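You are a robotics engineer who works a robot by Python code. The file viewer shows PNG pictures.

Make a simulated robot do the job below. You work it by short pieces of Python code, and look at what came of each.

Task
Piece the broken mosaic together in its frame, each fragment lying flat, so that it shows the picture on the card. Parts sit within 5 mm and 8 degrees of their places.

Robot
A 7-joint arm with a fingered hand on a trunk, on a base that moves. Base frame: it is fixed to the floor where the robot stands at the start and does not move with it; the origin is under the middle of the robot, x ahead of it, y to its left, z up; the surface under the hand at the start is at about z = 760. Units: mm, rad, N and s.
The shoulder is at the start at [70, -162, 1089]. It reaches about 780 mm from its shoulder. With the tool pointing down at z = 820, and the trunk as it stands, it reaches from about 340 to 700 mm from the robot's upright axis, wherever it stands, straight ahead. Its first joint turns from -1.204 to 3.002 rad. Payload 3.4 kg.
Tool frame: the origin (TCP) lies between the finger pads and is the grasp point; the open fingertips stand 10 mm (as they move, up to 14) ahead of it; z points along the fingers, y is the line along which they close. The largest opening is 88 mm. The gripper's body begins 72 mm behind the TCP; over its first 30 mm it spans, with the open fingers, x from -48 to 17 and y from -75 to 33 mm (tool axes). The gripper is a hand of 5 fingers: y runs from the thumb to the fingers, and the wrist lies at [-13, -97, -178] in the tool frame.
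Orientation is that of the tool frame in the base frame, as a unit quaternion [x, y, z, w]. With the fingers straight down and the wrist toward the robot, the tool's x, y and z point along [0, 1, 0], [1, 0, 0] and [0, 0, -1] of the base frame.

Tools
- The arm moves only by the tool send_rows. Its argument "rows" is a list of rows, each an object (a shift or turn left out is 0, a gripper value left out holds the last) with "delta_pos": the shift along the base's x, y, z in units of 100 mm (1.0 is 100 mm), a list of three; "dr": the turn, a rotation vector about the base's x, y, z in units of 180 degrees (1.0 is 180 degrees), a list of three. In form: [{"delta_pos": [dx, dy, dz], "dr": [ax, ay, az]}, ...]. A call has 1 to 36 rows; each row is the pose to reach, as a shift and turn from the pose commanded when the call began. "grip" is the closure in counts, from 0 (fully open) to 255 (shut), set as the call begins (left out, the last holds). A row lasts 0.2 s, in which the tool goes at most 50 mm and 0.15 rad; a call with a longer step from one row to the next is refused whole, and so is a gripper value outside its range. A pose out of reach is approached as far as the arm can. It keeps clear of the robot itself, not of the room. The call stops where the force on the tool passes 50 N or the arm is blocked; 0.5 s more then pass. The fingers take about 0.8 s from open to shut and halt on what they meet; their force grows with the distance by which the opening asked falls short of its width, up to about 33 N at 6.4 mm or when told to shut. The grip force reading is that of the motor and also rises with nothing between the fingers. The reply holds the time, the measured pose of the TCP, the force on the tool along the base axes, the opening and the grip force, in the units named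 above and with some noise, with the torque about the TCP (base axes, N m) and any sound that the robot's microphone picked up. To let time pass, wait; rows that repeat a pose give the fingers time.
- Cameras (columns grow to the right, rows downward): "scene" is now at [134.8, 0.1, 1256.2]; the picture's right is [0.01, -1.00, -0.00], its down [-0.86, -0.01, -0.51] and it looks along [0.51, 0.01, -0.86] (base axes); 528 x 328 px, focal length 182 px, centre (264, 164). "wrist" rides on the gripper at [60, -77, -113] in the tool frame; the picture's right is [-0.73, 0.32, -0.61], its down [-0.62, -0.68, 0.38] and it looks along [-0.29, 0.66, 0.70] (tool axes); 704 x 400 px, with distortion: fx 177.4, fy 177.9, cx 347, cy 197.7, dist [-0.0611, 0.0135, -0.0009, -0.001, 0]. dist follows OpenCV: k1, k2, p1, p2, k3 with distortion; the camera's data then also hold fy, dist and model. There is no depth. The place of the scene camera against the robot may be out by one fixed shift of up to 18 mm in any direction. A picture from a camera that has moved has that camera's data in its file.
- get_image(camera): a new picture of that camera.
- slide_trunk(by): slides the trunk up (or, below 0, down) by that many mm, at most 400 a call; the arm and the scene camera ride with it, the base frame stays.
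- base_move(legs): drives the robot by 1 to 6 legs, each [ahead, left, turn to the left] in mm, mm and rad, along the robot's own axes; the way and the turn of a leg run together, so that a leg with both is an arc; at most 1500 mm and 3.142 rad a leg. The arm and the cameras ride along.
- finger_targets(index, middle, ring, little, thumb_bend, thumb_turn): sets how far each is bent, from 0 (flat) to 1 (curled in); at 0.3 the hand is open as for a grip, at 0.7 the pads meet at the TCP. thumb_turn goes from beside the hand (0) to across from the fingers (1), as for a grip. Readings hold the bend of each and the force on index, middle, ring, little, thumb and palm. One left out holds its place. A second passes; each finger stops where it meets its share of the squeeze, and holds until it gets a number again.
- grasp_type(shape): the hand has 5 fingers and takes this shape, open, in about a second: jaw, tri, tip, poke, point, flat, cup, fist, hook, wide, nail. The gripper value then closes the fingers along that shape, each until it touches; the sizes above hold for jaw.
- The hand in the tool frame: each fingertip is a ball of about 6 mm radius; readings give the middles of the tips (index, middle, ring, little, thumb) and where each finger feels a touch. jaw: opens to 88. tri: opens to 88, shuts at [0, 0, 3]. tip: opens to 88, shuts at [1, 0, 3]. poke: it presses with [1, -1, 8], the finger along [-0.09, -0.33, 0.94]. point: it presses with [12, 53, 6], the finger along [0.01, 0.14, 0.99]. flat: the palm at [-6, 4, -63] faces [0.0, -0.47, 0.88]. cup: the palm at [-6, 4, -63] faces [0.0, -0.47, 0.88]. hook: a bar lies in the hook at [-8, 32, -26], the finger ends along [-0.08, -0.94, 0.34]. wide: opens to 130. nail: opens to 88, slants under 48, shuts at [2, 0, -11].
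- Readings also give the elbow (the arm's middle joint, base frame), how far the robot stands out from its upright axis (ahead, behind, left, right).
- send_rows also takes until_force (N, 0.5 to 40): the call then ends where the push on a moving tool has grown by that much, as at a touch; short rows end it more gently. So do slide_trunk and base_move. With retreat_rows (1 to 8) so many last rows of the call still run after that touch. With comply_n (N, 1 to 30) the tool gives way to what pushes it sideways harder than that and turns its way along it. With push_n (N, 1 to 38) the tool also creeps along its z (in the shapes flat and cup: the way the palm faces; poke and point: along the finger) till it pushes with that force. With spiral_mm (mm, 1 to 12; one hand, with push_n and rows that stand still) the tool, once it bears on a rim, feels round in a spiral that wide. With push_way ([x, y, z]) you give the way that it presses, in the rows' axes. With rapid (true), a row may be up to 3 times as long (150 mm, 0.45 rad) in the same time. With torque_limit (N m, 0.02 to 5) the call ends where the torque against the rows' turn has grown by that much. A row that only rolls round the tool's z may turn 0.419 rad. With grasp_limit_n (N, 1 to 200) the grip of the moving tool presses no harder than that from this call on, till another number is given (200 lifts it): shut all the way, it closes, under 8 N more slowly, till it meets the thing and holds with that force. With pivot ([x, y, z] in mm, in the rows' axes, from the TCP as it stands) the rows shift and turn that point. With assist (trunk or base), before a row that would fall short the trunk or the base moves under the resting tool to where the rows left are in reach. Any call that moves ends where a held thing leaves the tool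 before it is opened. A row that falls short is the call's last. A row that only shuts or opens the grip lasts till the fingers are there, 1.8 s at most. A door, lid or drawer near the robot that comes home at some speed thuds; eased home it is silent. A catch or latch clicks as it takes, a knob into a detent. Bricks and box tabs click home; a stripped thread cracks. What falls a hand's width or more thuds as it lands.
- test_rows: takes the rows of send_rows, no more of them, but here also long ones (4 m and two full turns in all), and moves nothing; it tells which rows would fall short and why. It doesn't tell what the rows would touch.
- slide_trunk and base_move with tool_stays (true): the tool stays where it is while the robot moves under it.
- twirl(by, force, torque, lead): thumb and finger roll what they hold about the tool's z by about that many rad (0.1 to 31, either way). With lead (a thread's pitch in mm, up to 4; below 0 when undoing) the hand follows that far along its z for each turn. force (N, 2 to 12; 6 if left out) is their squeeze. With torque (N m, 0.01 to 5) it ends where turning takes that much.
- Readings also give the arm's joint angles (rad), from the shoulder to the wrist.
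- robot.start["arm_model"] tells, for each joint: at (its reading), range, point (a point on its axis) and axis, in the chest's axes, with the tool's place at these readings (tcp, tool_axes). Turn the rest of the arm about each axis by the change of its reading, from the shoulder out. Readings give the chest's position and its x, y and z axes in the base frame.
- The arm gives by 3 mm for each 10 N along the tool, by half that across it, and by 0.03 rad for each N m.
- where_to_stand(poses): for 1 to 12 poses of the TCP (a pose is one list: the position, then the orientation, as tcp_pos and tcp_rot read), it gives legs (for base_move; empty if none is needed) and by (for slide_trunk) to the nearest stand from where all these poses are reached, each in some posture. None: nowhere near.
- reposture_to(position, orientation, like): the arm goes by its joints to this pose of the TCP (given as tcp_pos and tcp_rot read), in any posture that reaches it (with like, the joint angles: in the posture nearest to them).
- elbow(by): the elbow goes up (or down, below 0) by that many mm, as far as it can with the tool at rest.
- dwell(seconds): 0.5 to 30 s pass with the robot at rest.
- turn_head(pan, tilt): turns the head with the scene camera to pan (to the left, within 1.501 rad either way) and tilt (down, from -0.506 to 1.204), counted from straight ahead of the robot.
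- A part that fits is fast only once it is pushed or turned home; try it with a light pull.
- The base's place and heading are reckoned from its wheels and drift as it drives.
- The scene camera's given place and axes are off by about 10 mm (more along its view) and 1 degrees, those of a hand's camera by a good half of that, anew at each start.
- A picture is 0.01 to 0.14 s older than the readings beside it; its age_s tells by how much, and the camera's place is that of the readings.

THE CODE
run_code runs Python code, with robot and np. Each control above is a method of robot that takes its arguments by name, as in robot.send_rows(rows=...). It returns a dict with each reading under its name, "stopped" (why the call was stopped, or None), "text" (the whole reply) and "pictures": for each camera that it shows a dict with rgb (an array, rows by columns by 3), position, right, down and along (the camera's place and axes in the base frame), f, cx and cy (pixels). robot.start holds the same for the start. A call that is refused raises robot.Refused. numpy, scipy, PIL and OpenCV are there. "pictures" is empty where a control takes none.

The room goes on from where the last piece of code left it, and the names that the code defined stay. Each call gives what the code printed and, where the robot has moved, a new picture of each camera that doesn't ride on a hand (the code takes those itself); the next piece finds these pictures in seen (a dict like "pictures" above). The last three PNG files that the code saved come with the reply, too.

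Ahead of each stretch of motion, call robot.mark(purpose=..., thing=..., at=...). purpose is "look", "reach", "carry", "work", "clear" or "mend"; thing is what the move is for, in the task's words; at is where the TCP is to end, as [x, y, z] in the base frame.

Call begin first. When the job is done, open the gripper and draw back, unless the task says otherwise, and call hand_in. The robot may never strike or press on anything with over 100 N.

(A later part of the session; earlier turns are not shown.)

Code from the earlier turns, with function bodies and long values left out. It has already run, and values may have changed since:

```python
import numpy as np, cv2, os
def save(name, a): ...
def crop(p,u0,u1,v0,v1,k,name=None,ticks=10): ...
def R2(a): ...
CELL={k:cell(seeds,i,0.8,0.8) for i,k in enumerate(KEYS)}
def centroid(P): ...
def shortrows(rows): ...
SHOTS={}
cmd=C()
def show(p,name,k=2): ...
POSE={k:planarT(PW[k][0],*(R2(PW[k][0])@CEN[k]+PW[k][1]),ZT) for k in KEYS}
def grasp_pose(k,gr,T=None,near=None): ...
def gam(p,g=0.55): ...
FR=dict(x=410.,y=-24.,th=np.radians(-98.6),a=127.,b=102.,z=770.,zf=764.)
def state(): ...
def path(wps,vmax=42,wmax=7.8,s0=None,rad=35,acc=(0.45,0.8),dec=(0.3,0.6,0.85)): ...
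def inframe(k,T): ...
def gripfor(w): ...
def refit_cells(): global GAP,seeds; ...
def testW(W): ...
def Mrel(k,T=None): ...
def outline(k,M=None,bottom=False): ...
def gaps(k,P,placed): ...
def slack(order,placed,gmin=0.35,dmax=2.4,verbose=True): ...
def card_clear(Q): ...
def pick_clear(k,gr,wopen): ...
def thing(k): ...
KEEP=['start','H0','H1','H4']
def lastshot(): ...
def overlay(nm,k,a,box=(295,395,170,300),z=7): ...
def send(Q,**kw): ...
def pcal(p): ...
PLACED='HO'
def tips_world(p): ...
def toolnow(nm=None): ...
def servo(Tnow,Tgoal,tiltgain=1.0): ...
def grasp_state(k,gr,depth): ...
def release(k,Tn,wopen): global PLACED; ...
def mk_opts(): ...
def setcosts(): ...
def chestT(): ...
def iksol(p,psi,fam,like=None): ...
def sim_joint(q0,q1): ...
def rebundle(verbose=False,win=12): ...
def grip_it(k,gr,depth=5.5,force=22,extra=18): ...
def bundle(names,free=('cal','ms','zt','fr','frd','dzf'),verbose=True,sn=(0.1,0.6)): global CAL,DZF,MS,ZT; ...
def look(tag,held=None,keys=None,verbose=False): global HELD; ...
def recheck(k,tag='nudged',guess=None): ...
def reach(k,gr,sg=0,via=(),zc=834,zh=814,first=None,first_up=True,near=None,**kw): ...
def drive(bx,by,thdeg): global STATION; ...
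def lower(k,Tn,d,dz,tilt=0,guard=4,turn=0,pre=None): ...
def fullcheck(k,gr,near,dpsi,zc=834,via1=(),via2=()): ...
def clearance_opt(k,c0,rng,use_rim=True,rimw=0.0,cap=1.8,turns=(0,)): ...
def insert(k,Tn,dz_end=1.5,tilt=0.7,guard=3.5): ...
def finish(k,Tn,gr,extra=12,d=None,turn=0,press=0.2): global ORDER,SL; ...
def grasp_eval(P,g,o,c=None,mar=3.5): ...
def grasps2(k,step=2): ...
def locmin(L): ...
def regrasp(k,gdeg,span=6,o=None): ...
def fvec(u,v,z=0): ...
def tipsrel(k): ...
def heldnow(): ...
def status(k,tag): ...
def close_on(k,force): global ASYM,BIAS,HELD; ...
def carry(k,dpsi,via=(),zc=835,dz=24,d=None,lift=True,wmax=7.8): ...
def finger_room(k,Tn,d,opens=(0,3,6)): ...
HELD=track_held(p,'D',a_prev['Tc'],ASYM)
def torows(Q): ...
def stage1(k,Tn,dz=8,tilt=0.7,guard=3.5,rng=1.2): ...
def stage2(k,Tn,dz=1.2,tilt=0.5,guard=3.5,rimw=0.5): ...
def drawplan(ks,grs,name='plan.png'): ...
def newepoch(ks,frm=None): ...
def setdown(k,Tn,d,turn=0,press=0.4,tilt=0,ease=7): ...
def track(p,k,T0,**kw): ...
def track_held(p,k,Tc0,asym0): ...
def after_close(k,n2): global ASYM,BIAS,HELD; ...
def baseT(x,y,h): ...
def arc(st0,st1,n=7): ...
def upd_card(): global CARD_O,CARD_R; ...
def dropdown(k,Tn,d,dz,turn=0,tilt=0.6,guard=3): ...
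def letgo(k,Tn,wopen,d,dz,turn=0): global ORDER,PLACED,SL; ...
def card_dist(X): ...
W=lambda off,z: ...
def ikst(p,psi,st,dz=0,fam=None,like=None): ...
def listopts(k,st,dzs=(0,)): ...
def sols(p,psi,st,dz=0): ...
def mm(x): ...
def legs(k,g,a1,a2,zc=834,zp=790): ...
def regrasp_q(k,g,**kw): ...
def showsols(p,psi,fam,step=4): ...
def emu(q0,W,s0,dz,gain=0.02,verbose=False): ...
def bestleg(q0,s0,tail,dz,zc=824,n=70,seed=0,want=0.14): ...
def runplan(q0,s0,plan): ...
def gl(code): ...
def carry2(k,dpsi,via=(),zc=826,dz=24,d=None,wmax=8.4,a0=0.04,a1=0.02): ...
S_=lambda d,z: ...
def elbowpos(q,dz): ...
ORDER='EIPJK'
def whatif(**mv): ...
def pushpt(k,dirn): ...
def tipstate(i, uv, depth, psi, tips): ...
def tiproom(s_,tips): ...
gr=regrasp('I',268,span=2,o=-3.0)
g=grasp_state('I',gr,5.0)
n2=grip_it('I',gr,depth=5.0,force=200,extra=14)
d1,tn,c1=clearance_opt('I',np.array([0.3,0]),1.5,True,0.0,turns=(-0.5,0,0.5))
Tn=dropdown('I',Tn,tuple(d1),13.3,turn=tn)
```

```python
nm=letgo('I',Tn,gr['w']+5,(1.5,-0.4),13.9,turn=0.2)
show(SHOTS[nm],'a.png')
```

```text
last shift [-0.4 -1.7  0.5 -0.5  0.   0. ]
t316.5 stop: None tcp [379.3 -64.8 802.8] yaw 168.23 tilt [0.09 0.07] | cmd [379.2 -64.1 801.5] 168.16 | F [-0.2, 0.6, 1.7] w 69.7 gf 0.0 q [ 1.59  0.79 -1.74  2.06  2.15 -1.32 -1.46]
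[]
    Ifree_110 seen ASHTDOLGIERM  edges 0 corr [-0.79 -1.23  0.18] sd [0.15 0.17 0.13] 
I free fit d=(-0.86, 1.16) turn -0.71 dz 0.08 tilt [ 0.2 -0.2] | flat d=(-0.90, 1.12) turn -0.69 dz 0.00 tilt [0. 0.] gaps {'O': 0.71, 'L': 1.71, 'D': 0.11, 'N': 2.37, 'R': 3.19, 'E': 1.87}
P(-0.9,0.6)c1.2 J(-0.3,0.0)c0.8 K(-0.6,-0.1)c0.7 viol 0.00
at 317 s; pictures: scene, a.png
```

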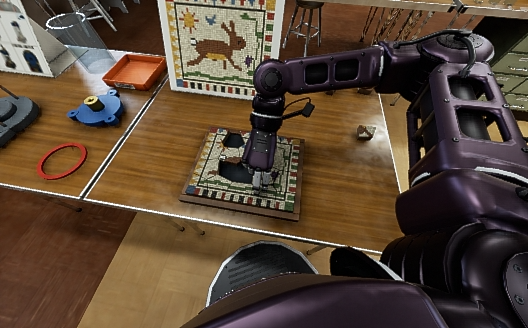

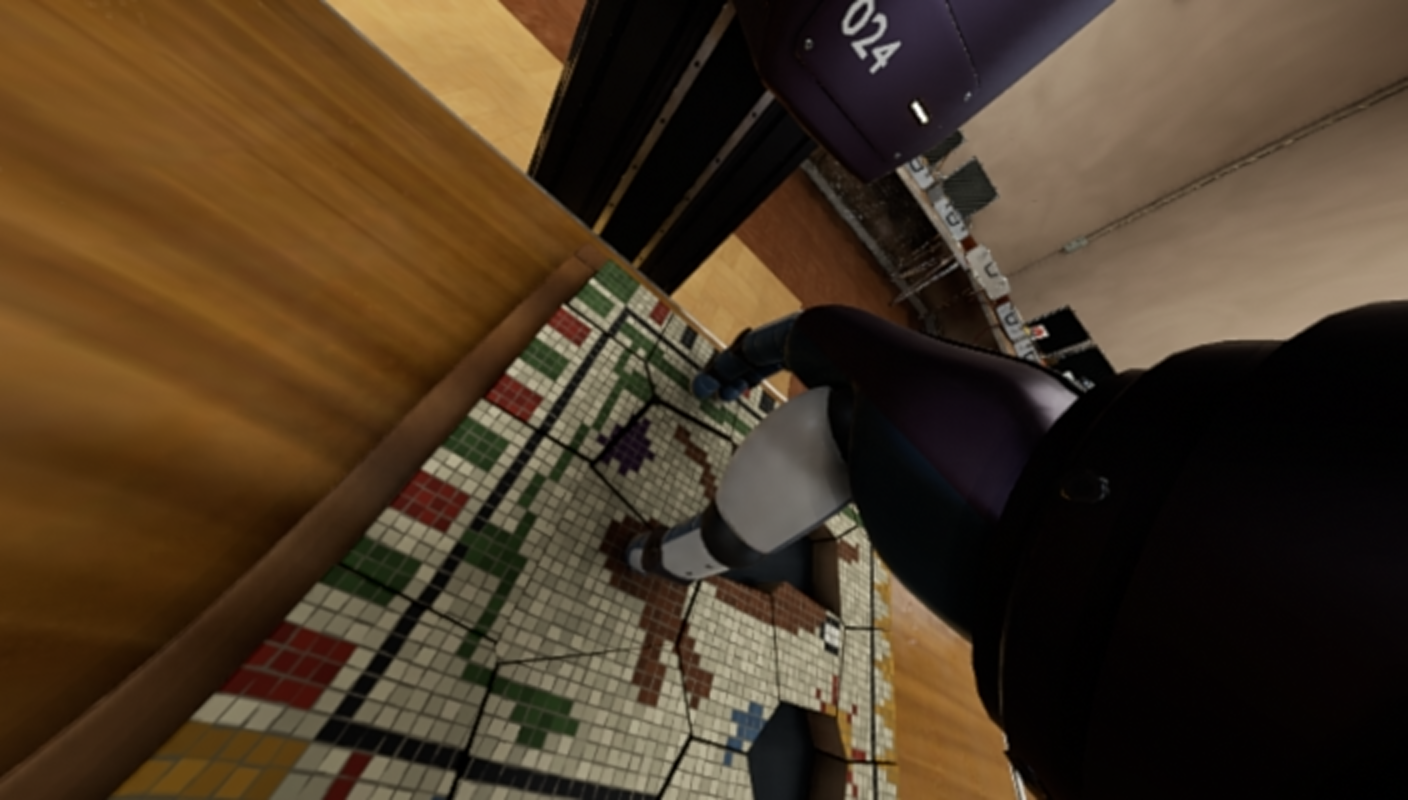

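```python
for gd,a1,a2 in ((79,69,-18),(7,-2,-90),(187,178,90),(259,249,161),(259,-111,161)):
    L=legs('P',gd,a1,a2,zc=822,zp=800); print(gd,np.round(L[1]),np.round(L[4]))
    st_=[(*cmd.p[:2],822,cmd.psi)]
    for v1 in ([],[(531,-130,822,(cmd.psi+L[0][3])/2)]):
        ok=testW(st_+v1+L[:2]); print('   reach',v1,ok)
        if ok[0]:
            for v2 in ([],[(560,-300,822,L[3][3]+20),(540,-60,822,L[3][3]+5)],[(560,-100,822,(L[0][3]+L[3][3])/2)],[(450,24,822,L[3][3]+25)],[(520,0,822,L[0][3])]):
                print('      carry',np.round(v2).tolist(),testW(st_+v1+L[:3]+v2+L[3:5]))
            break
```

```text
79 [ 537. -359.  776.   69.] [391.  30. 800. -19.]
   reach [] (True, '')
      carry [] (False, '[(464, -164, 822, 25), (391, 30, 822, -19)] (row 6: joint 4 at its end (1 is at the shoulder); short by 29.0 mm and 0.105 rad; another')
      carry [[560.0, -300.0, 822.0, 1.0], [540.0, -60.0, 822.0, -14.0]] (True, '')
      carry [[560.0, -100.0, 822.0, 25.0]] (True, '')
      carry [[450.0, 24.0, 822.0, 6.0]] (True, '')
      carry [[520.0, 0.0, 822.0, 69.0]] (True, '')
7 [ 536. -359.  776.   -3.] [391.  31. 800. -91.]
   reach [] (True, '')
      carry [] (False, '[(464, -164, 822, -47), (391, 31, 822, -91)] (row 7: joint 6 at its end (1 is at the shoulder); short by 147.0 mm and 0.541 rad; anothe')
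      carry [[560.0, -300.0, 822.0, -71.0], [540.0, -60.0, 822.0, -86.0]] (False, '[(560, -300, 822, -71), (540, -60, 822, -86)] (row 7: joint 6 at its end (1 is at the shoulder); short by 44.0 mm and 0.82 rad; another ')
      carry [[560.0, -100.0, 822.0, -47.0]] (False, "[(391, 31, 822, -91), (391, 31, 800, -91)] (row 8: the arm would meet the robot's body; short by 13.0 mm and 0.052 rad; another postu")
      carry [[450.0, 24.0, 822.0, -66.0]] (False, '[(450, 24, 822, -66), (391, 31, 822, -91)] (row 7: joint 6 at its end (1 is at the shoulder); short by 325.0 mm and 0.908 rad; anothe')
      carry [[520.0, 0.0, 822.0, -3.0]] (False, "[(391, 31, 822, -91), (391, 31, 800, -91)] (row 9: the arm would meet the robot's body; short by 9.0 mm and 0.105 rad; another postur")
187 [ 536. -359.  776.  177.] [391.  31. 800.  89.]
   reach [] (False, '[(536, -359, 822, 177), (536, -359, 776, 177)] (row 2: joint 3, 6 at its end (1 is at the shoulder); short by 172.0 mm and 0.087 rad; ano')
   reach [(531, -130, 822, np.float64(172.4264958160021))] (False, '[(531, -130, 822, 172), (536, -359, 822, 177)] (row 2: joint 3, 6 at its end (1 is at the shoulder); short by 11.0 mm and 0.0 rad; anothe')
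259 [ 537. -359.  776.  249.] [391.  30. 800. 161.]
   reach [] (False, '[(458, -211, 822, 208), (537, -359, 822, 249)] (row 2: joint 3, 6 at its end (1 is at the shoulder); short by 38.0 mm and 0.157 rad; anot')
   reach [(531, -130, 822, np.float64(208.4264958160021))] (False, '[(531, -130, 822, 208), (537, -359, 822, 249)] (row 2: joint 3, 6 at its end (1 is at the shoulder); short by 52.0 mm and 0.209 rad; anot')
259 [ 537. -359.  776. -111.] [391.  30. 800. 161.]
   reach [] (False, '[(458, -211, 822, 28), (498, -285, 822, -41)] (row 3: joint 4 at its end (1 is at the shoulder); short by 26.0 mm and 0.401 rad; another')
   reach [(531, -130, 822, np.float64(28.426495816002102))] (False, '[(534, -244, 822, -41), (537, -359, 822, -111)] (row 4: joint 3, 6 at its end (1 is at the shoulder); short by 20.0 mm and 0.209 rad; anot')
at 317 s; pictures: scene
```

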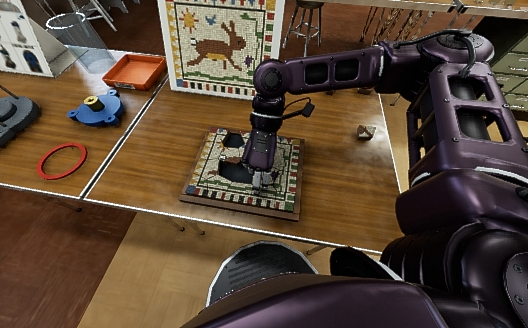

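```python
gr=regrasp('P',79,span=2,o=1.5)
nm,o=reach('P',gr,near=69,zc=822,zh=810,grip=gripfor(gr['w']+16))
print(pick_clear('P',gr,gr['w']+18)); show(SHOTS[nm],'a.png')
```

```text
P g79 an7.3 o2 ve8 w43 slope 0.24 CT
rows 16 card clearance 211 every row is in reach
t321.2 stop: None tcp [ 534.8 -358.9  809.8] yaw 68.68 tilt [-0.09  0.13] | cmd [ 536.5 -357.7  810. ] 68.7 | F [0.1, -0.4, 0.4] w 58.5 gf 0.0 q [ 1.66  1.7  -1.73  1.71  2.08 -1.1  -0.99]
    Phov_111 seen ASOLPK  edges 0 corr [-0.04  0.01  0.44] sd [0.23 0.24 0.2 ] DIFFERS ['O [0.8 1.4 0.4 0.6]']
(146.6, 'frame')
at 321 s; pictures: scene, a.png
```

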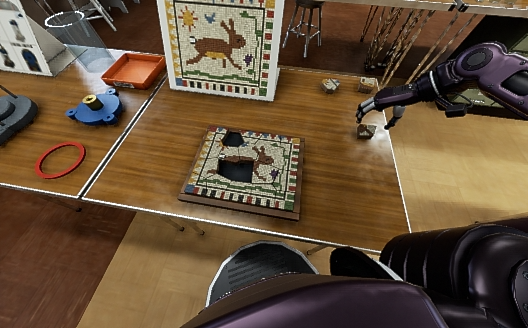

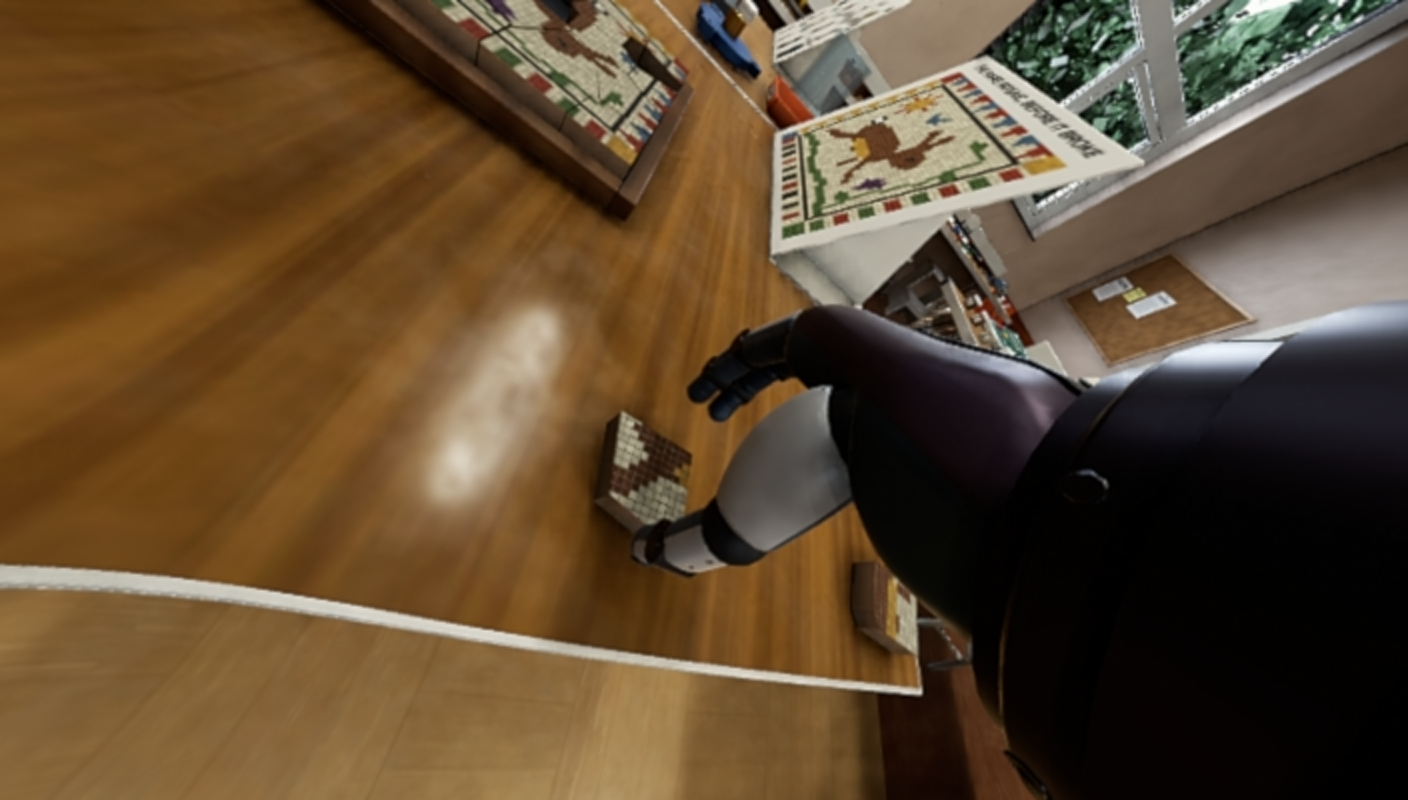

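```python
refit_cells(); gr=regrasp('P',79,span=2,o=-1.5)
n2=grip_it('P',gr,depth=4.6,force=200,extra=16)
print(SHOTS[n2]['read']['fingertips'])
save('a.png',overlay(n2,'P',HELD,box=(270,410,160,300),z=7))
```

```text
inset inner/border [0.32 0.38] pts {'B': 108, 'J': 87, 'F': 30, 'A': 231, 'S': 59, 'H': 26, 'T': 102, 'D': 227, 'O': 67, 'L': 164, 'G': 100, 'P': 193, 'K': 85, 'I': 67, 'E': 259, 'Q': 80, 'C': 133, 'N': 111, 'R': 39, 'M': 19} max shift 0.0
P g80 an7.5 o-2 ve5 w44 slope 0.24 CT
descend by [  3.9  -0.1 -33.9   1.1   0.    0. ] finger clearance (148.7, 'frame')
t322.5 stop: None tcp [ 540.3 -358.   775.8] yaw 69.72 tilt [-0.27 -0.19] | cmd [ 540.4 -357.8  776.1] 69.78 | F [0.6, -0.7, -0.7] w 58.5 gf 0.1 q [ 1.6   1.66 -1.8   1.67  2.12 -1.   -1.09]
t324.3 stop: None tcp [ 540.3 -358.1  775.9] yaw 69.72 tilt [-0.27 -0.19] | cmd [ 540.4 -357.8  776.1] 69.78 | F [0.0, -0.3, 0.1] w 28.9 gf 33.0 q [ 1.6   1.66 -1.8   1.67  2.12 -1.   -1.09]
    Pgrip_112 seen ASLP  edges 0 corr [ 0.12 -0.64 -0.4 ] sd [0.3  0.38 0.36] DIFFERS ['A [0.4 1.3 0.1 0.4]', 'L [0.2 1.6 0.5 0.5]']
fingers [15.4, 16.3, 0.1, 0.1, 31.7, 0.0] in tool th 171.41 xyz [ 2.61 -2.01 -2.1 ] tilt [ 0.2 -0.3] side [1.7 2.9 4. ] depth [5.4 5.9 4.7] pushed [-2.26  1.09 -0.79] bias [-1.08 -0.19 -0.2  -0.3  -0.31  0.54]
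[[6.7, 21.4, 3.2], [-9.5, 23.9, 3.6], [-21.2, -6.2, -50.4], [-29.8, -7.3, -55.4], [0.0, -26.6, 2.7]]
at 324 s; pictures: scene, a.png
```

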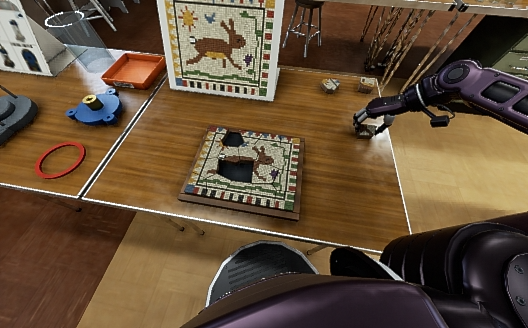

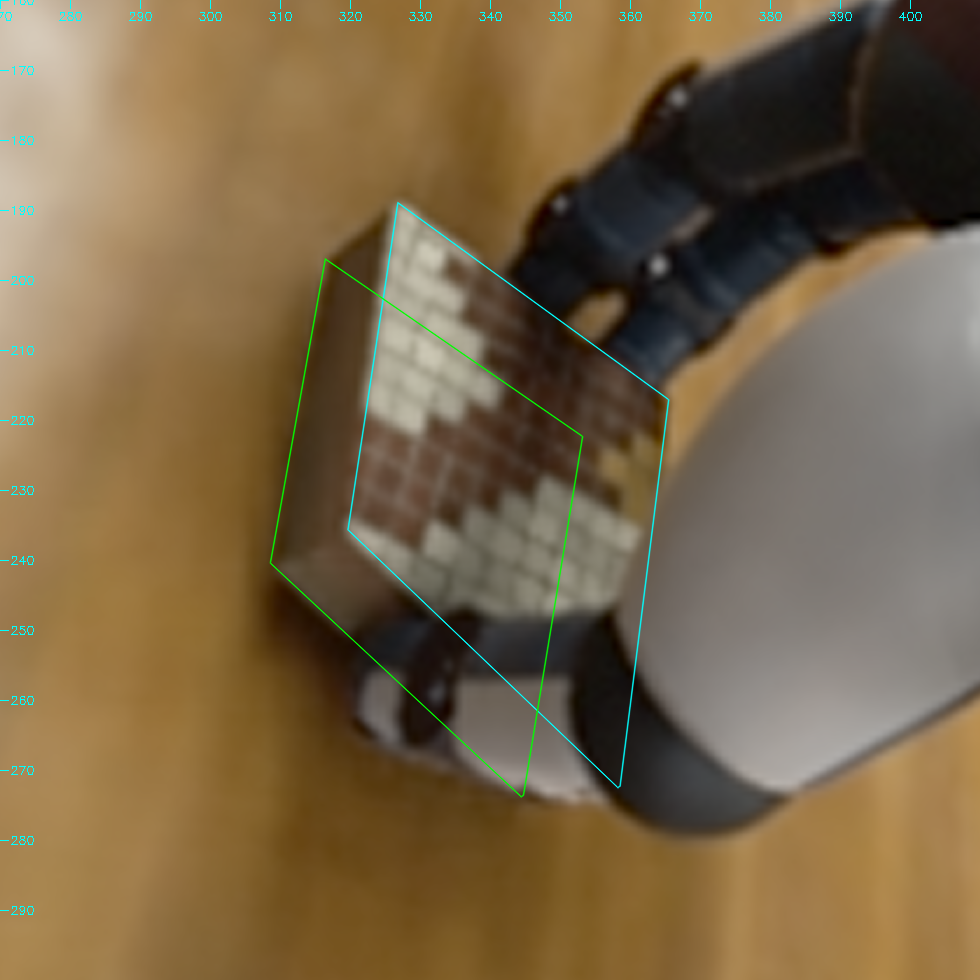

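```python
for via in ([(505,-110,826,25)],[(530,-100,826,25)],[(560,-100,826,25)]):
    try: Tn=carry2('P',-88,via=via,dz=24,zc=826,d=(1.0,0.0),wmax=7,a0=0.0); print(via); break
    except RuntimeError as e: print(via,e)
print(SHOTS[lastshot()]['read']['fingertips'])
save('a.png',overlay(lastshot(),'P',HELD,box=(230,410,140,300),z=5))
```

```text
rows 16 to [392.3  29.3 788.3 -16.9   0.    0. ] card clearance 124 every row is in reach (True, '') first rows [[0.0, 0.0, 18.0, 0.0], [-2.0, 11.0, 46.0, -2.0], [-7.0, 48.0, 50.0, -9.0], [-12.0, 85.0, 50.0, -15.0]]
t328.0 stop: None tcp [394.   29.4 810.7] yaw -16.51 tilt [-0.09 -0.07] | cmd [392.3  29.3 812.3] -16.87 | F [0.4, -0.3, 0.1] w 27.4 gf 33.2 q [ 2.2  -0.03 -2.19  2.27  1.47 -1.31  2.8 ]
held ncc 0.96 moved [-1.86  2.09  4.76  3.44 -0.71 -0.41] tips side [2.1 2.1 3.5] depth [4.3 3.7 3. ]
    Pover_113 seen BHGEQCNRM  edges 1 corr [ 0.08 -0.15 -0.23] sd [0.21 0.22 0.18] DIFFERS ['E [ 0.1 -1.4 -0.3  0.8]']
P d=(3.49, 0.42) turn 3.04 dz 23.76 tilt [1.  0.7] gaps(bottom) {'C': 2.03, 'G': 2.89, 'T': -0.43, 'N': 2.84} in tool [-1.  -2.1 -1.5]
[(505, -110, 826, 25)]
[[6.7, 21.4, 3.2], [-8.5, 23.5, 2.9], [-20.2, -3.8, -55.2], [-32.0, -5.3, -58.7], [-1.0, -25.2, 2.0]]
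at 328 s; pictures: scene, a.png
```

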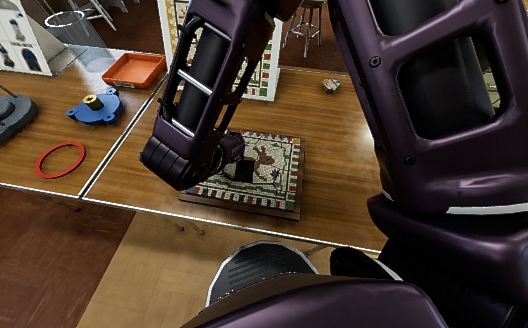

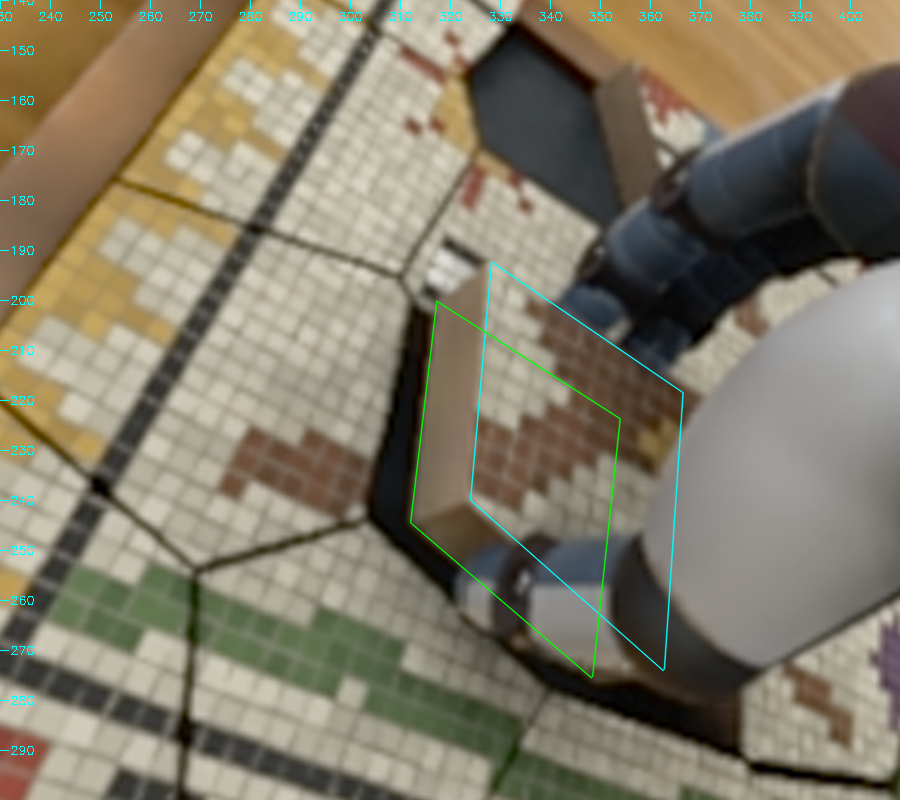

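```python
d1,tn,c1=clearance_opt('P',np.array([0.5,-0.3]),1.2,True,0.0,turns=(-0.5,0,0.5)); print(d1,tn,c1)
Tn=dropdown('P',Tn,tuple(d1),12.6,turn=tn,tilt=0.8); print(SHOTS[lastshot()]['read']['fingertips'])
```

```text
[ 0.15 -0.35] 0 1.177455137197043
t330.2 stop: stopped in row 4: the force on the tool changed by as much as was asked; the commanded pose now lies on the row's line, as far along as the tool got tcp [392.4  31.9 801.9] yaw -19.69 tilt [-0.1  -1.05] | cmd [392.4  31.9 801.9] -19.7 | F [0.2, 0.5, 1.3] w 27.4 gf 32.7 q [ 2.11 -0.03 -2.16  2.22  1.48 -1.41  2.82]
held ncc 0.96 moved [-0.19  0.26 -0.44 -0.36 -0.2   0.42] tips side [2.3 2.4 4. ] depth [4.6 4.  3.7]
    Pin_114 seen BHGEQCNRM  edges 0 corr [ 0.46  0.5  -0.55] sd [0.19 0.21 0.17] DIFFERS ['M [-0.1  1.5  0.1 -0.8]']
P d=(0.36, -1.14) turn -0.29 dz 13.72 tilt [0.1 0.6] gaps(bottom) {'C': 0.23, 'G': 1.42, 'T': 2.14, 'N': 0.33} in tool [-0.7 -2.3 -1.9]
tip bottoms over the tops [0.7 1.2 1.6]
[[6.7, 21.4, 3.2], [-8.5, 23.5, 2.9], [-20.2, -3.8, -55.2], [-32.0, -5.3, -58.7], [0.4, -25.9, 2.2]]
at 330 s; pictures: scene
```

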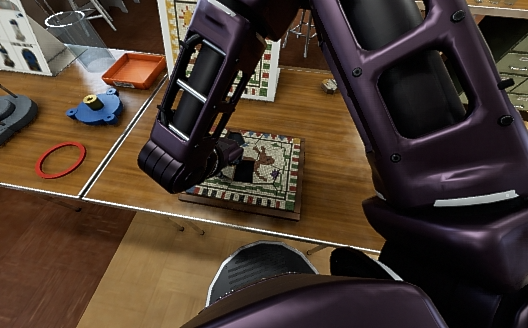

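```python
nm=letgo('P',Tn,gr['w']+5,(-1.0,0.6),13.8,turn=0)
show(SHOTS[nm],'a.png')
```

```text
last shift [ 1.9  1.1  0.1  0.3  0.  -0. ]
t331.0 stop: None tcp [391.7  33.2 801.2] yaw -19.63 tilt [-0.1  -1.05] | cmd [394.3  33.  802. ] -19.4 | F [0.7, 0.5, 0.5] w 53.7 gf 0.1 q [ 2.11 -0.03 -2.16  2.22  1.48 -1.41  2.82]
[]
    Pfree_115 seen BHTGPEQCNRM  edges 0 corr [0.55 0.13 1.11] sd [0.19 0.2  0.16] DIFFERS ['T [ 0.5 -0.9 -1.4  1.7]', 'M [-0.1  1.2  0.1 -0.7]']
P free fit d=(1.39, -0.08) turn -1.52 dz -0.64 tilt [-0.1 -0.4] | flat d=(1.01, -0.41) turn -1.54 dz 0.00 tilt [0. 0.] gaps {'C': 0.69, 'G': 2.26, 'T': 0.59, 'N': 0.64}
J(-0.3,-0.0)c0.8 K(0.4,-2.4)c-0.4 viol 0.78
at 331 s; pictures: scene, a.png
```

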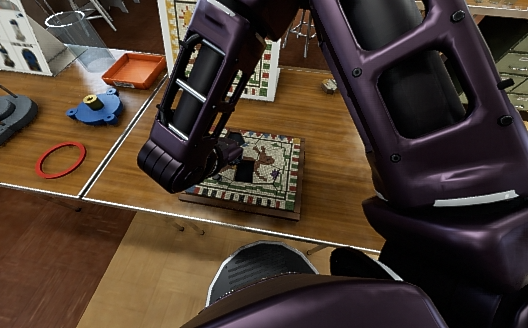

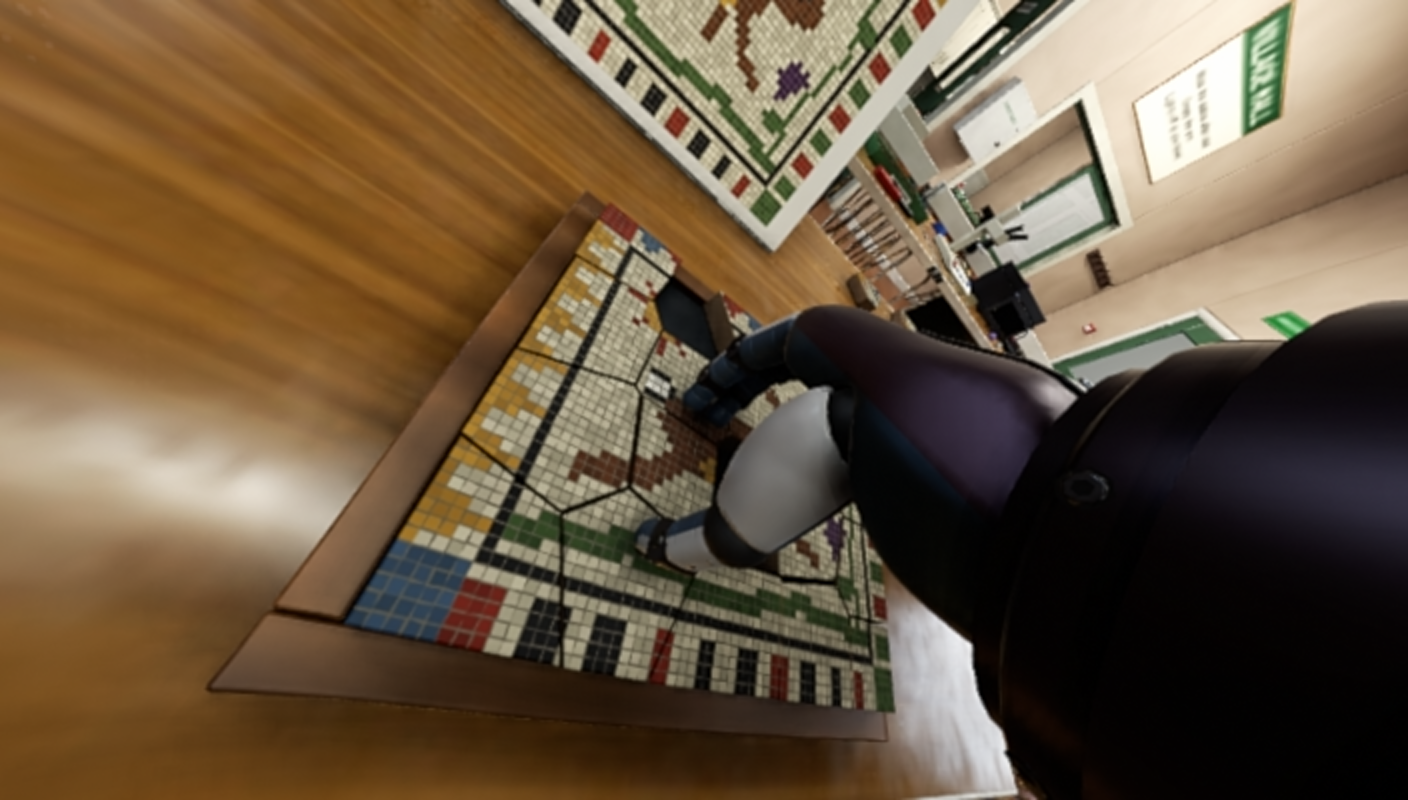

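```python
nP,cP=pushpt('P',np.array([-1.,0])); nI,cI=pushpt('I',np.array([1.,0])); print(nP,cP,nI,cI)
TC=np.array([[6.5,10,3],[-8,10,3],[0,-10.5,3.]])
for psi in (-19,-12,-5,-28):
    a2=tipstate(0,cP-nP*3.6,3.5,psi,TC); b2=tipstate(1,cI-nI*3.6,3.5,psi,TC); e0=(a2+b2)/2
    print(psi,tiproom(e0,TC),tiproom(a2,TC),tiproom(b2,TC),testW([(*cmd.p[:2],810,cmd.psi),(*e0[:2],810,psi),e0[:4],a2[:4],b2[:4],(*e0[:2],822,psi)]))
whatif(P=(-2.2,0),I=(2.1,-0.3))
```

```text
[-1.   -0.04] [-25.48 -24.67] [0.99 0.1 ] [ 19.62 -22.89]
-19 [(15.5, 'P'), (15.6, 'I'), (10.8, 'N')] [(3.6, 'P'), (17.7, 'P'), (5.2, 'P')] [(17.5, 'I'), (3.6, 'I'), (12.3, 'N')] (True, '')
-12 [(15.4, 'P'), (15.4, 'I'), (10.3, 'N')] [(3.6, 'P'), (18.0, 'P'), (7.8, 'P')] [(17.9, 'I'), (3.6, 'I'), (11.0, 'N')] (True, '')
-5 [(15.3, 'P'), (15.3, 'I'), (10.1, 'N')] [(3.6, 'P'), (18.1, 'P'), (10.3, 'N')] [(18.1, 'I'), (3.6, 'I'), (9.9, 'N')] (False, '[(377, -22, 790, -5)] (row 5: joint 4 at its end (1 is at the shoulder); short by 9.0 mm and 0.0 rad; the last p')
-28 [(15.9, 'P'), (16.0, 'I'), (11.8, 'N')] [(3.6, 'P'), (17.0, 'P'), (1.8, 'P')] [(16.7, 'I'), (3.6, 'I'), (14.5, 'N')] (False, '[(380, -7, 790, -28), (381, -19, 790, -28)] (row 3: joint 6, 7 at its end (1 is at the shoulder); short by 11.0 mm and 0.0 rad; anothe')
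{'P': (-2.2, 0), 'I': (2.1, -0.3)} J(-0.3,-0.0)c0.8 K(-0.0,-0.0)c1.4 viol 0.00
at 331 s; pictures: scene
```

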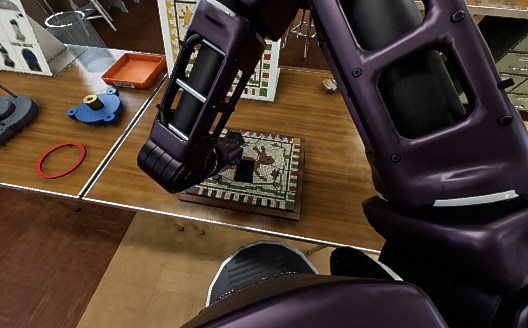

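```python
psi=-13; sh=np.array([0,4.5])
a2=tipstate(0,cP+sh-nP*3.6,3.5,psi,TC); b2=tipstate(1,cI+sh*0.8-nI*3.6,3.5,psi,TC); e0=(a2+b2)/2; print(tiproom(e0,TC))
s_=state(); Q=np.array([s_+[0,0,8,0,0,0],(s_+e0)/2*[1,1,0,1,1,1]+[0,0,812,0,0,0],np.r_[e0[:2],810,psi,0,0],np.r_[e0[:2],801,psi,0,0],e0+[0,0,3,0,0,0],e0]); s,t=shortrows(torows(Q)); assert not s,t
robot.mark(purpose='work',thing='fragments around the open gap of the mosaic',at=[float(v) for v in a2[:3]])
r=send(Q,grip=gripfor(8)); nm,o=look('gapK'); KEEP.append(nm); TC=np.array(cmd.last['fingertips'])[[0,1,4]]; print(TC,tiproom(state(),TC),r['finger forces'])
for k in 'PITDNC': print(k,k in o,inframe(k,POSE[k])[:28])
save('a.png',crop(gam(SHOTS[nm],0.6),250,410,150,310,6))
```

```text
[(15.6, 'P'), (15.0, 'I'), (14.4, 'N')]
t332.8 stop: None tcp [381.2  -9.9 790.2] yaw -13.33 tilt [0.29 0.37] | cmd [382.5  -9.6 789.5] -13.0 | F [0.2, 0.7, 0.4] w 6.4 gf 0.0 q [ 2.17 -0.02 -2.29  2.44  1.29 -1.3   2.96]
    gapK_116 seen BFHTDGPEQCNRM  edges 1 corr [0.07 0.02 0.49] sd [0.17 0.18 0.14] 
[[ 5.8  8.1  3. ]
 [-7.2  7.9  2. ]
 [-0.7 -5.8  0.5]] [(15.7, 'P'), (16.4, 'I'), (19.5, 'N')] [0.0, 0.0, 0.1, 0.0, 0.0, 0.1]
P True d=(1.04, -0.43) turn -1.58 d
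I False d=(-0.90, 1.11) turn -0.68 d
T True d=(0.18, 0.10) turn -0.14 dz
D True d=(0.01, 1.08) turn 0.06 dz 
N True d=(-0.21, -1.21) turn 0.05 d
C True d=(-0.01, -0.80) turn -0.08
at 333 s; pictures: scene, a.png
```

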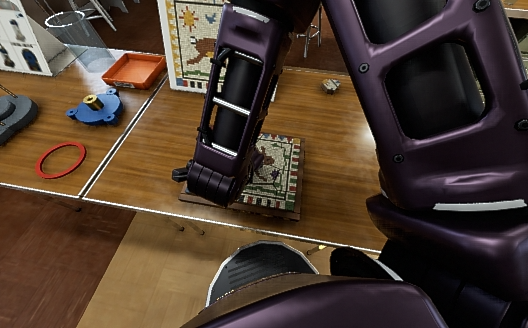

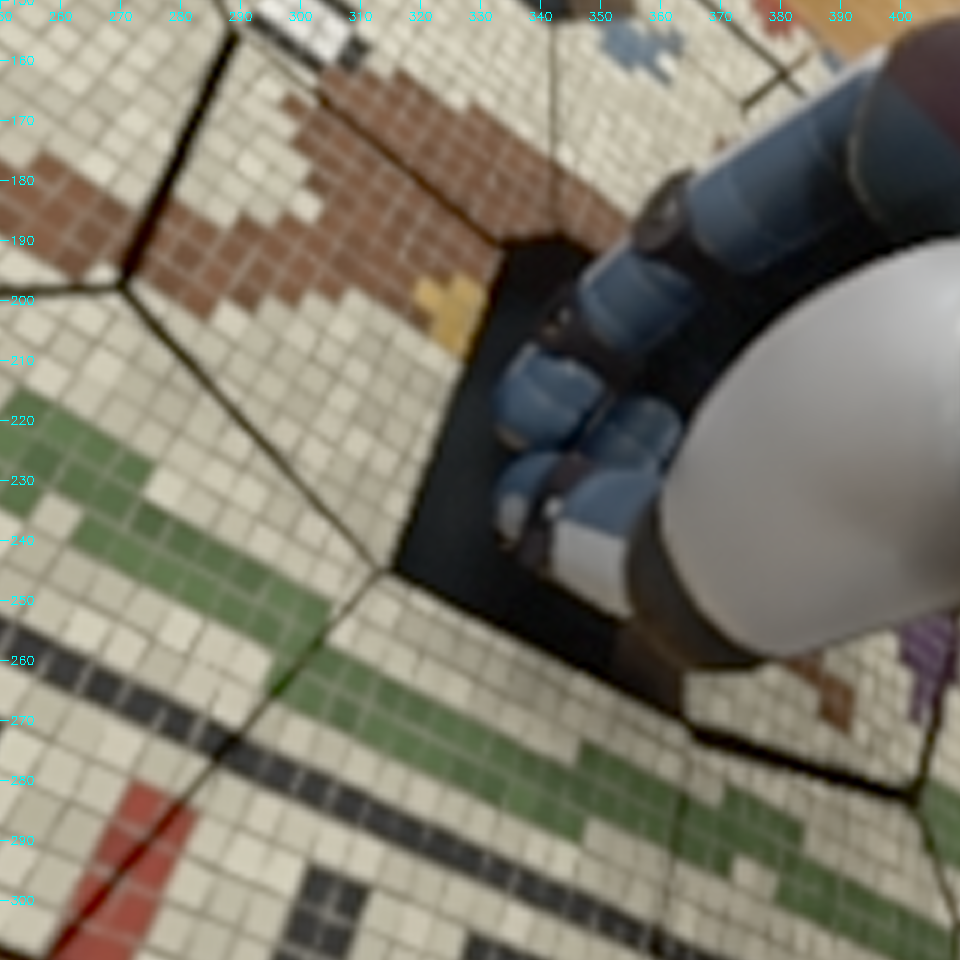

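```python
TC=np.array([[6.1,8.3,3],[-7.3,8.2,2.5],[-0.5,-6.5,1.]]); nP,cP=pushpt('P',np.array([-1.,0]))
a1=tipstate(0,cP+sh-nP*8,3.8,psi,TC); a2=tipstate(0,cP+sh-nP*3.3,3.8,psi,TC); b1=tipstate(1,cI+sh*0.6-nI*8,3.5,psi,TC); b2=tipstate(1,cI+sh*0.6-nI*3.3,3.5,psi,TC)
Q=np.array([a1,a2,a2,(a2+b1)/2,b1,b2,b2]); s,t=shortrows(torows(Q)); assert not s,t
r=send(Q); print(r['finger forces'])
newepoch('PIGT')
for k,d_ in (('P',nP*2.0),('I',nI*2.0)): POSE[k][:2,3]+=R2(FR['th'])@d_
nm,o=look('roomK'); KEEP.append(nm)
for k in 'PIGTE': print(k,k in o,inframe(k,POSE[k])[:28],gaps(k,outline(k,Mrel(k)),PLACED))
SL=slack(ORDER,PLACED); save('a.png',crop(gam(SHOTS[nm],0.6),250,430,150,310,6))
```

```text
t334.5 stop: None tcp [379.3 -22.2 789.5] yaw -13.16 tilt [0.29 0.37] | cmd [381.6 -22.8 788.8] -13.0 | F [-0.1, 2.7, 0.2] w 7.2 gf 0.1 q [ 2.15  0.02 -2.29  2.49  1.25 -1.34  2.98]
[0.0, 3.0, 0.0, 0.0, 0.1, 0.1]
    roomK_117 seen BFHTDGPEQCNRM  edges 1 corr [-0.38 -0.87 -1.1 ] sd [0.17 0.17 0.14] DIFFERS ['E [-2.2  0.3 -0.2  0.1]']
P True d=(-1.42, -0.59) turn -0.56  {'H': 5.26, 'C': 0.31, 'G': -0.04, 'T': 1.35, 'N': 2.04}
I False d=(1.03, 1.31) turn -0.69 dz {'O': 0.0, 'L': -0.21, 'D': 1.41, 'N': 3.58, 'R': 3.15, 'E': 0.09}
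G True d=(-0.64, -0.08) turn -0.63  {'H': 1.05, 'C': 1.61, 'Q': 0.9, 'T': 1.44, 'P': -0.04, 'rim_l': 0.71}
T True d=(0.19, 0.14) turn 0.10 dz  {'H': 1.25, 'D': 0.93, 'G': 1.44, 'P': 1.35}
E True d=(0.57, -0.65) turn 1.25 dz {'O': 3.04, 'M': 1.35, 'L': 0.71, 'R': 1.86, 'I': 0.09, 'rim_r': 0.44}
J(-0.3,0.0)c0.8 K(-0.0,-0.0)c1.4 viol 0.00
at 335 s; pictures: scene, a.png
```

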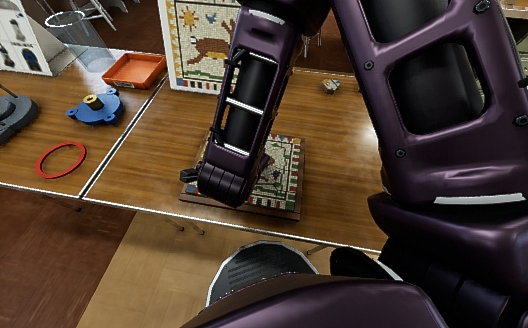

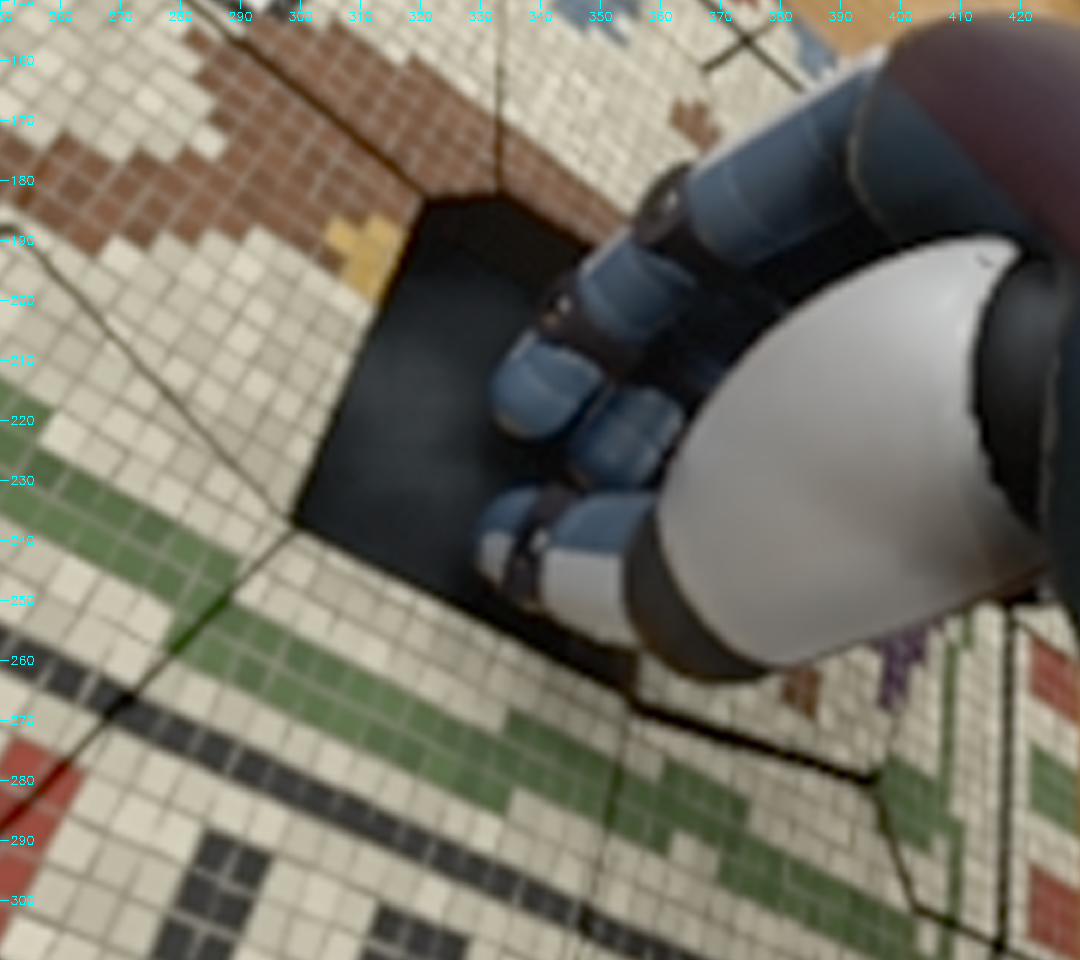

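```python
newepoch('E',nm); rebundle(False); print(inframe('E',POSE['E']))
gr=regrasp('J',91); LJ=legs('J',91,-67,-7,zc=820,zp=800); LK=legs('K',273,-22,176,zc=822,zp=800); f=state()+fvec(-5,0,0.5); st_=[f[:4],(*f[:2],820,cmd.psi)]
for v1 in ([],[(520,-40,820,-15)],[(600,-115,820,-30)]):
    ok=testW(st_+v1+LJ[:2]); print(v1,ok,'card %.0f'%card_clear(path(st_+v1+LJ[:2])))
    if ok[0]:
        for v2 in ([],[(620,-110,822,-25)],[(577,-40,822,-12)]):
            ok2=testW(st_+v1+LJ[:3]+v2+LJ[3:5]); print('   ',v2,ok2,'card %.0f'%card_clear(path(v2+LJ[3:5],s0=np.r_[LJ[2],0,0])))
        break
```

```text
d=(1.12, -0.74) turn -0.02 dz 0.00 tilt [0. 0.]
J g91 an1.1 o1 ve3 w59 slope -0.04 FT
[] (True, '') card 42
    [] (True, '') card 29
    [(620, -110, 822, -25)] (True, '') card 28
    [(577, -40, 822, -12)] (True, '') card 26
at 335 s; pictures: scene
```

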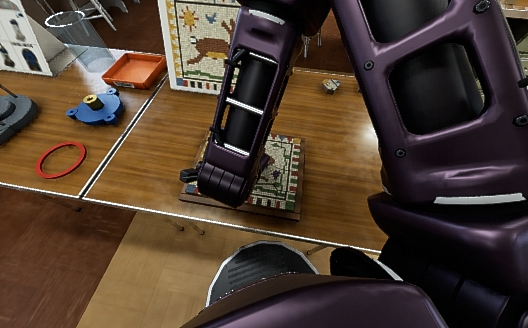

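```python
P_=CELL['J']; c_=centroid(P_)
for gd in (90,91,92,93):
    print(gd,[('o%d an%.1f ve%.1f'%(oo,a_['an'],a_['ve'])) for oo in range(0,5) for a_ in [grasp_eval(P_,np.radians(gd),oo,c_,1.5)] if a_])
gr=regrasp('J',92,span=0.05,o=2.0); xy,a=grasp_pose('J',gr,near=-66); off=(toolnow()[:3,3]-cmd.p)*0.3
Q=np.vstack([[f],path([(*f[:2],820,cmd.psi),(*(xy-off[:2]),820,a),(*(xy-off[:2]),810,a)],rad=22,s0=f)]); s,t=shortrows(torows(Q)); print(len(Q),t,card_clear(Q),Q[:5,:4].round().tolist()); assert not s
robot.mark(purpose='reach',thing=thing('J'),at=[float(xy[0]),float(xy[1]),777.])
send(Q[:4]); send(Q[4:],grip=gripfor(gr['w']+15))
nm,o=look('Jhov'); KEEP.append(nm); show(SHOTS[nm],'a.png')
```

```text
90 ['o1 an2.3 ve2.5', 'o2 an2.3 ve3.5', 'o3 an2.3 ve4.5', 'o4 an2.3 ve5.5']
91 ['o0 an1.1 ve2.1', 'o1 an1.1 ve3.1', 'o2 an1.1 ve4.1', 'o3 an1.1 ve5.1', 'o4 an1.1 ve6.1']
92 ['o0 an2.2 ve2.8', 'o1 an2.2 ve3.8', 'o2 an2.2 ve4.8', 'o3 an2.2 ve5.8', 'o4 an2.2 ve6.3']
93 ['o0 an3.4 ve3.4', 'o1 an3.4 ve4.4', 'o2 an3.4 ve5.4', 'o3 an3.4 ve6.4', 'o4 an3.4 ve5.6']
J g92 an2.1 o2 ve5 w59 slope -0.04 T
15 every row is in reach 40.25378081176295 [[382.0, -18.0, 789.0, -13.0], [383.0, -18.0, 807.0, -13.0], [404.0, -34.0, 820.0, -16.0], [436.0, -58.0, 820.0, -21.0], [469.0, -82.0, 820.0, -26.0]]
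t336.5 stop: None tcp [434.4 -57.9 819.5] yaw -21.03 tilt [0.06 0.32] | cmd [436.3 -57.9 820. ] -20.82 | F [0.5, 0.4, -0.4] w 7.2 gf 0.1 q [ 2.27  0.25 -2.38  2.44  1.32 -1.28  2.77]
t339.7 stop: None tcp [ 747.5 -289.8  809.8] yaw -66.23 tilt [0. 0.] | cmd [ 747.9 -289.1  810. ] -65.95 | F [-0.3, 0.3, 0.6] w 74.5 gf 0.0 q [ 1.87  0.63 -2.42  0.98  1.51 -1.29  1.84]
    Jhov_118 seen J  edges 0 corr [ 0.2  -0.68  0.34] sd [0.25 0.28 0.47]
at 340 s; pictures: scene, a.png
```

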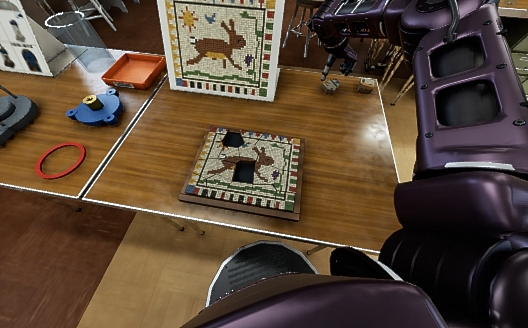

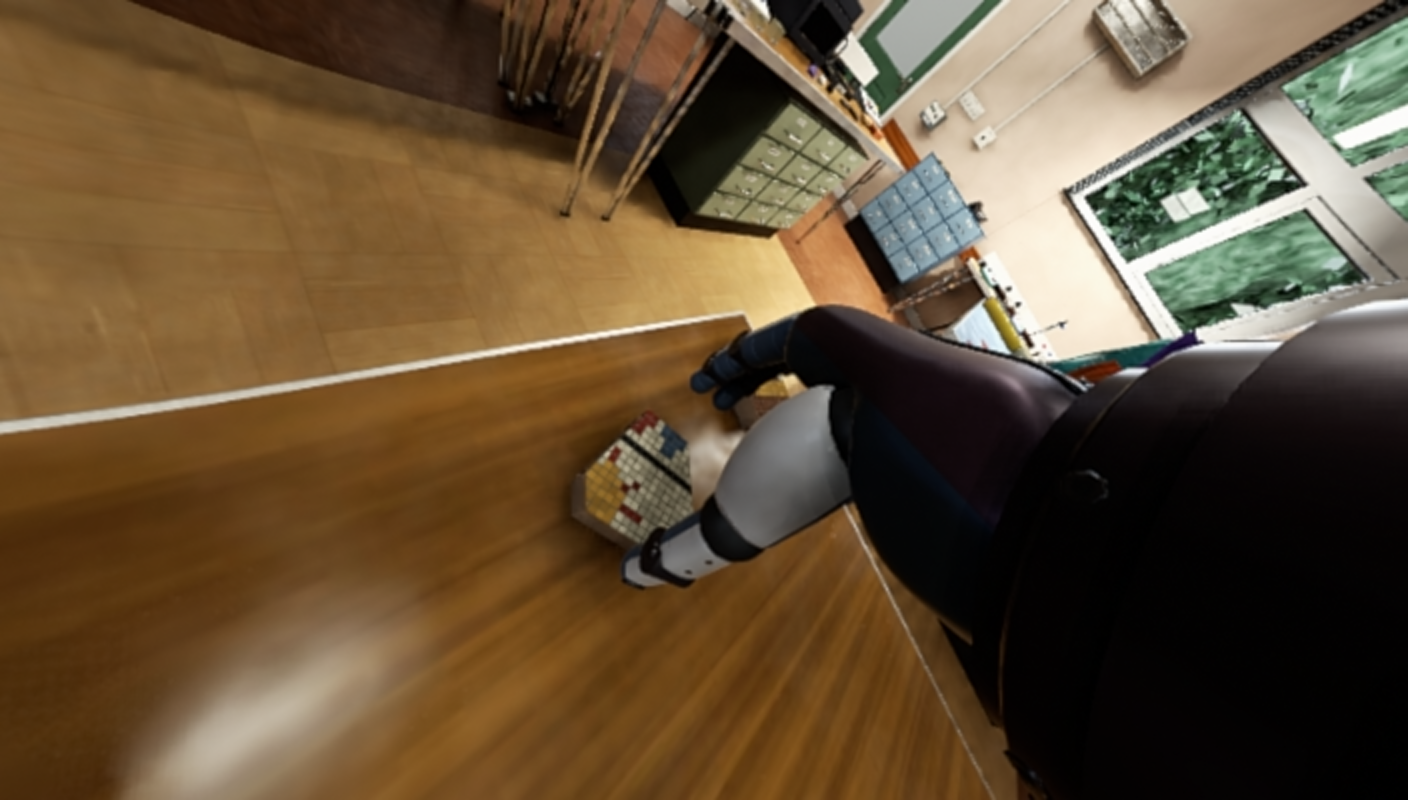

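```python
refit_cells(); gr=regrasp('J',92,span=0.05,o=2.0)
n2=grip_it('J',gr,depth=4.3,force=20,extra=15)
print(SHOTS[n2]['read']['fingertips'])
save('a.png',overlay(n2,'J',HELD,box=(270,410,160,300),z=7))
```

```text
inset inner/border [0.32 0.38] pts {'B': 108, 'J': 88, 'F': 30, 'A': 231, 'S': 59, 'H': 26, 'T': 102, 'D': 227, 'O': 67, 'L': 164, 'G': 100, 'P': 203, 'K': 85, 'I': 67, 'E': 259, 'Q': 80, 'C': 133, 'N': 111, 'R': 39, 'M': 19} max shift 0.0
J g92 an2.1 o2 ve5 w59 slope -0.04 T
descend by [ -0.1   0.2 -33.6   0.3   0.    0. ] finger clearance (53.2, 'K')
t340.8 stop: None tcp [ 747.8 -289.3  777.1] yaw -66.23 tilt [0. 0.] | cmd [ 747.8 -288.9  776.4] -65.68 | F [-0.3, -0.4, 0.1] w 74.5 gf 0.1 q [ 1.77  0.64 -2.36  0.95  1.44 -1.27  1.87]
t342.6 stop: None tcp [ 747.8 -289.3  777. ] yaw -66.23 tilt [0. 0.] | cmd [ 747.8 -288.9  776.4] -65.68 | F [0.2, -0.6, 0.3] w 49.2 gf 20.1 q [ 1.77  0.64 -2.36  0.96  1.44 -1.27  1.87]
    Jgrip_119 seen J  edges 0 corr [-0.17  0.11  0.2 ] sd [0.55 0.58 0.53] 
fingers [10.0, 9.8, 0.0, 0.0, 19.8, 0.0] in tool th -178.67 xyz [-0.75 -1.96 -1.1 ] tilt [ 0.  -0.1] side [3.3 3.9 3.3] depth [4.1 4.4 3.9] pushed [ 0.67 -0.86  0.25] bias [ 0.28 -0.56 -0.07  0.16  0.22 -0.3 ]
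[[7.5, 32.2, 2.9], [-6.7, 32.5, 3.2], [-21.8, -5.9, -51.7], [-30.0, -6.8, -55.7], [0.7, -32.7, 2.8]]
at 343 s; pictures: scene, a.png
```

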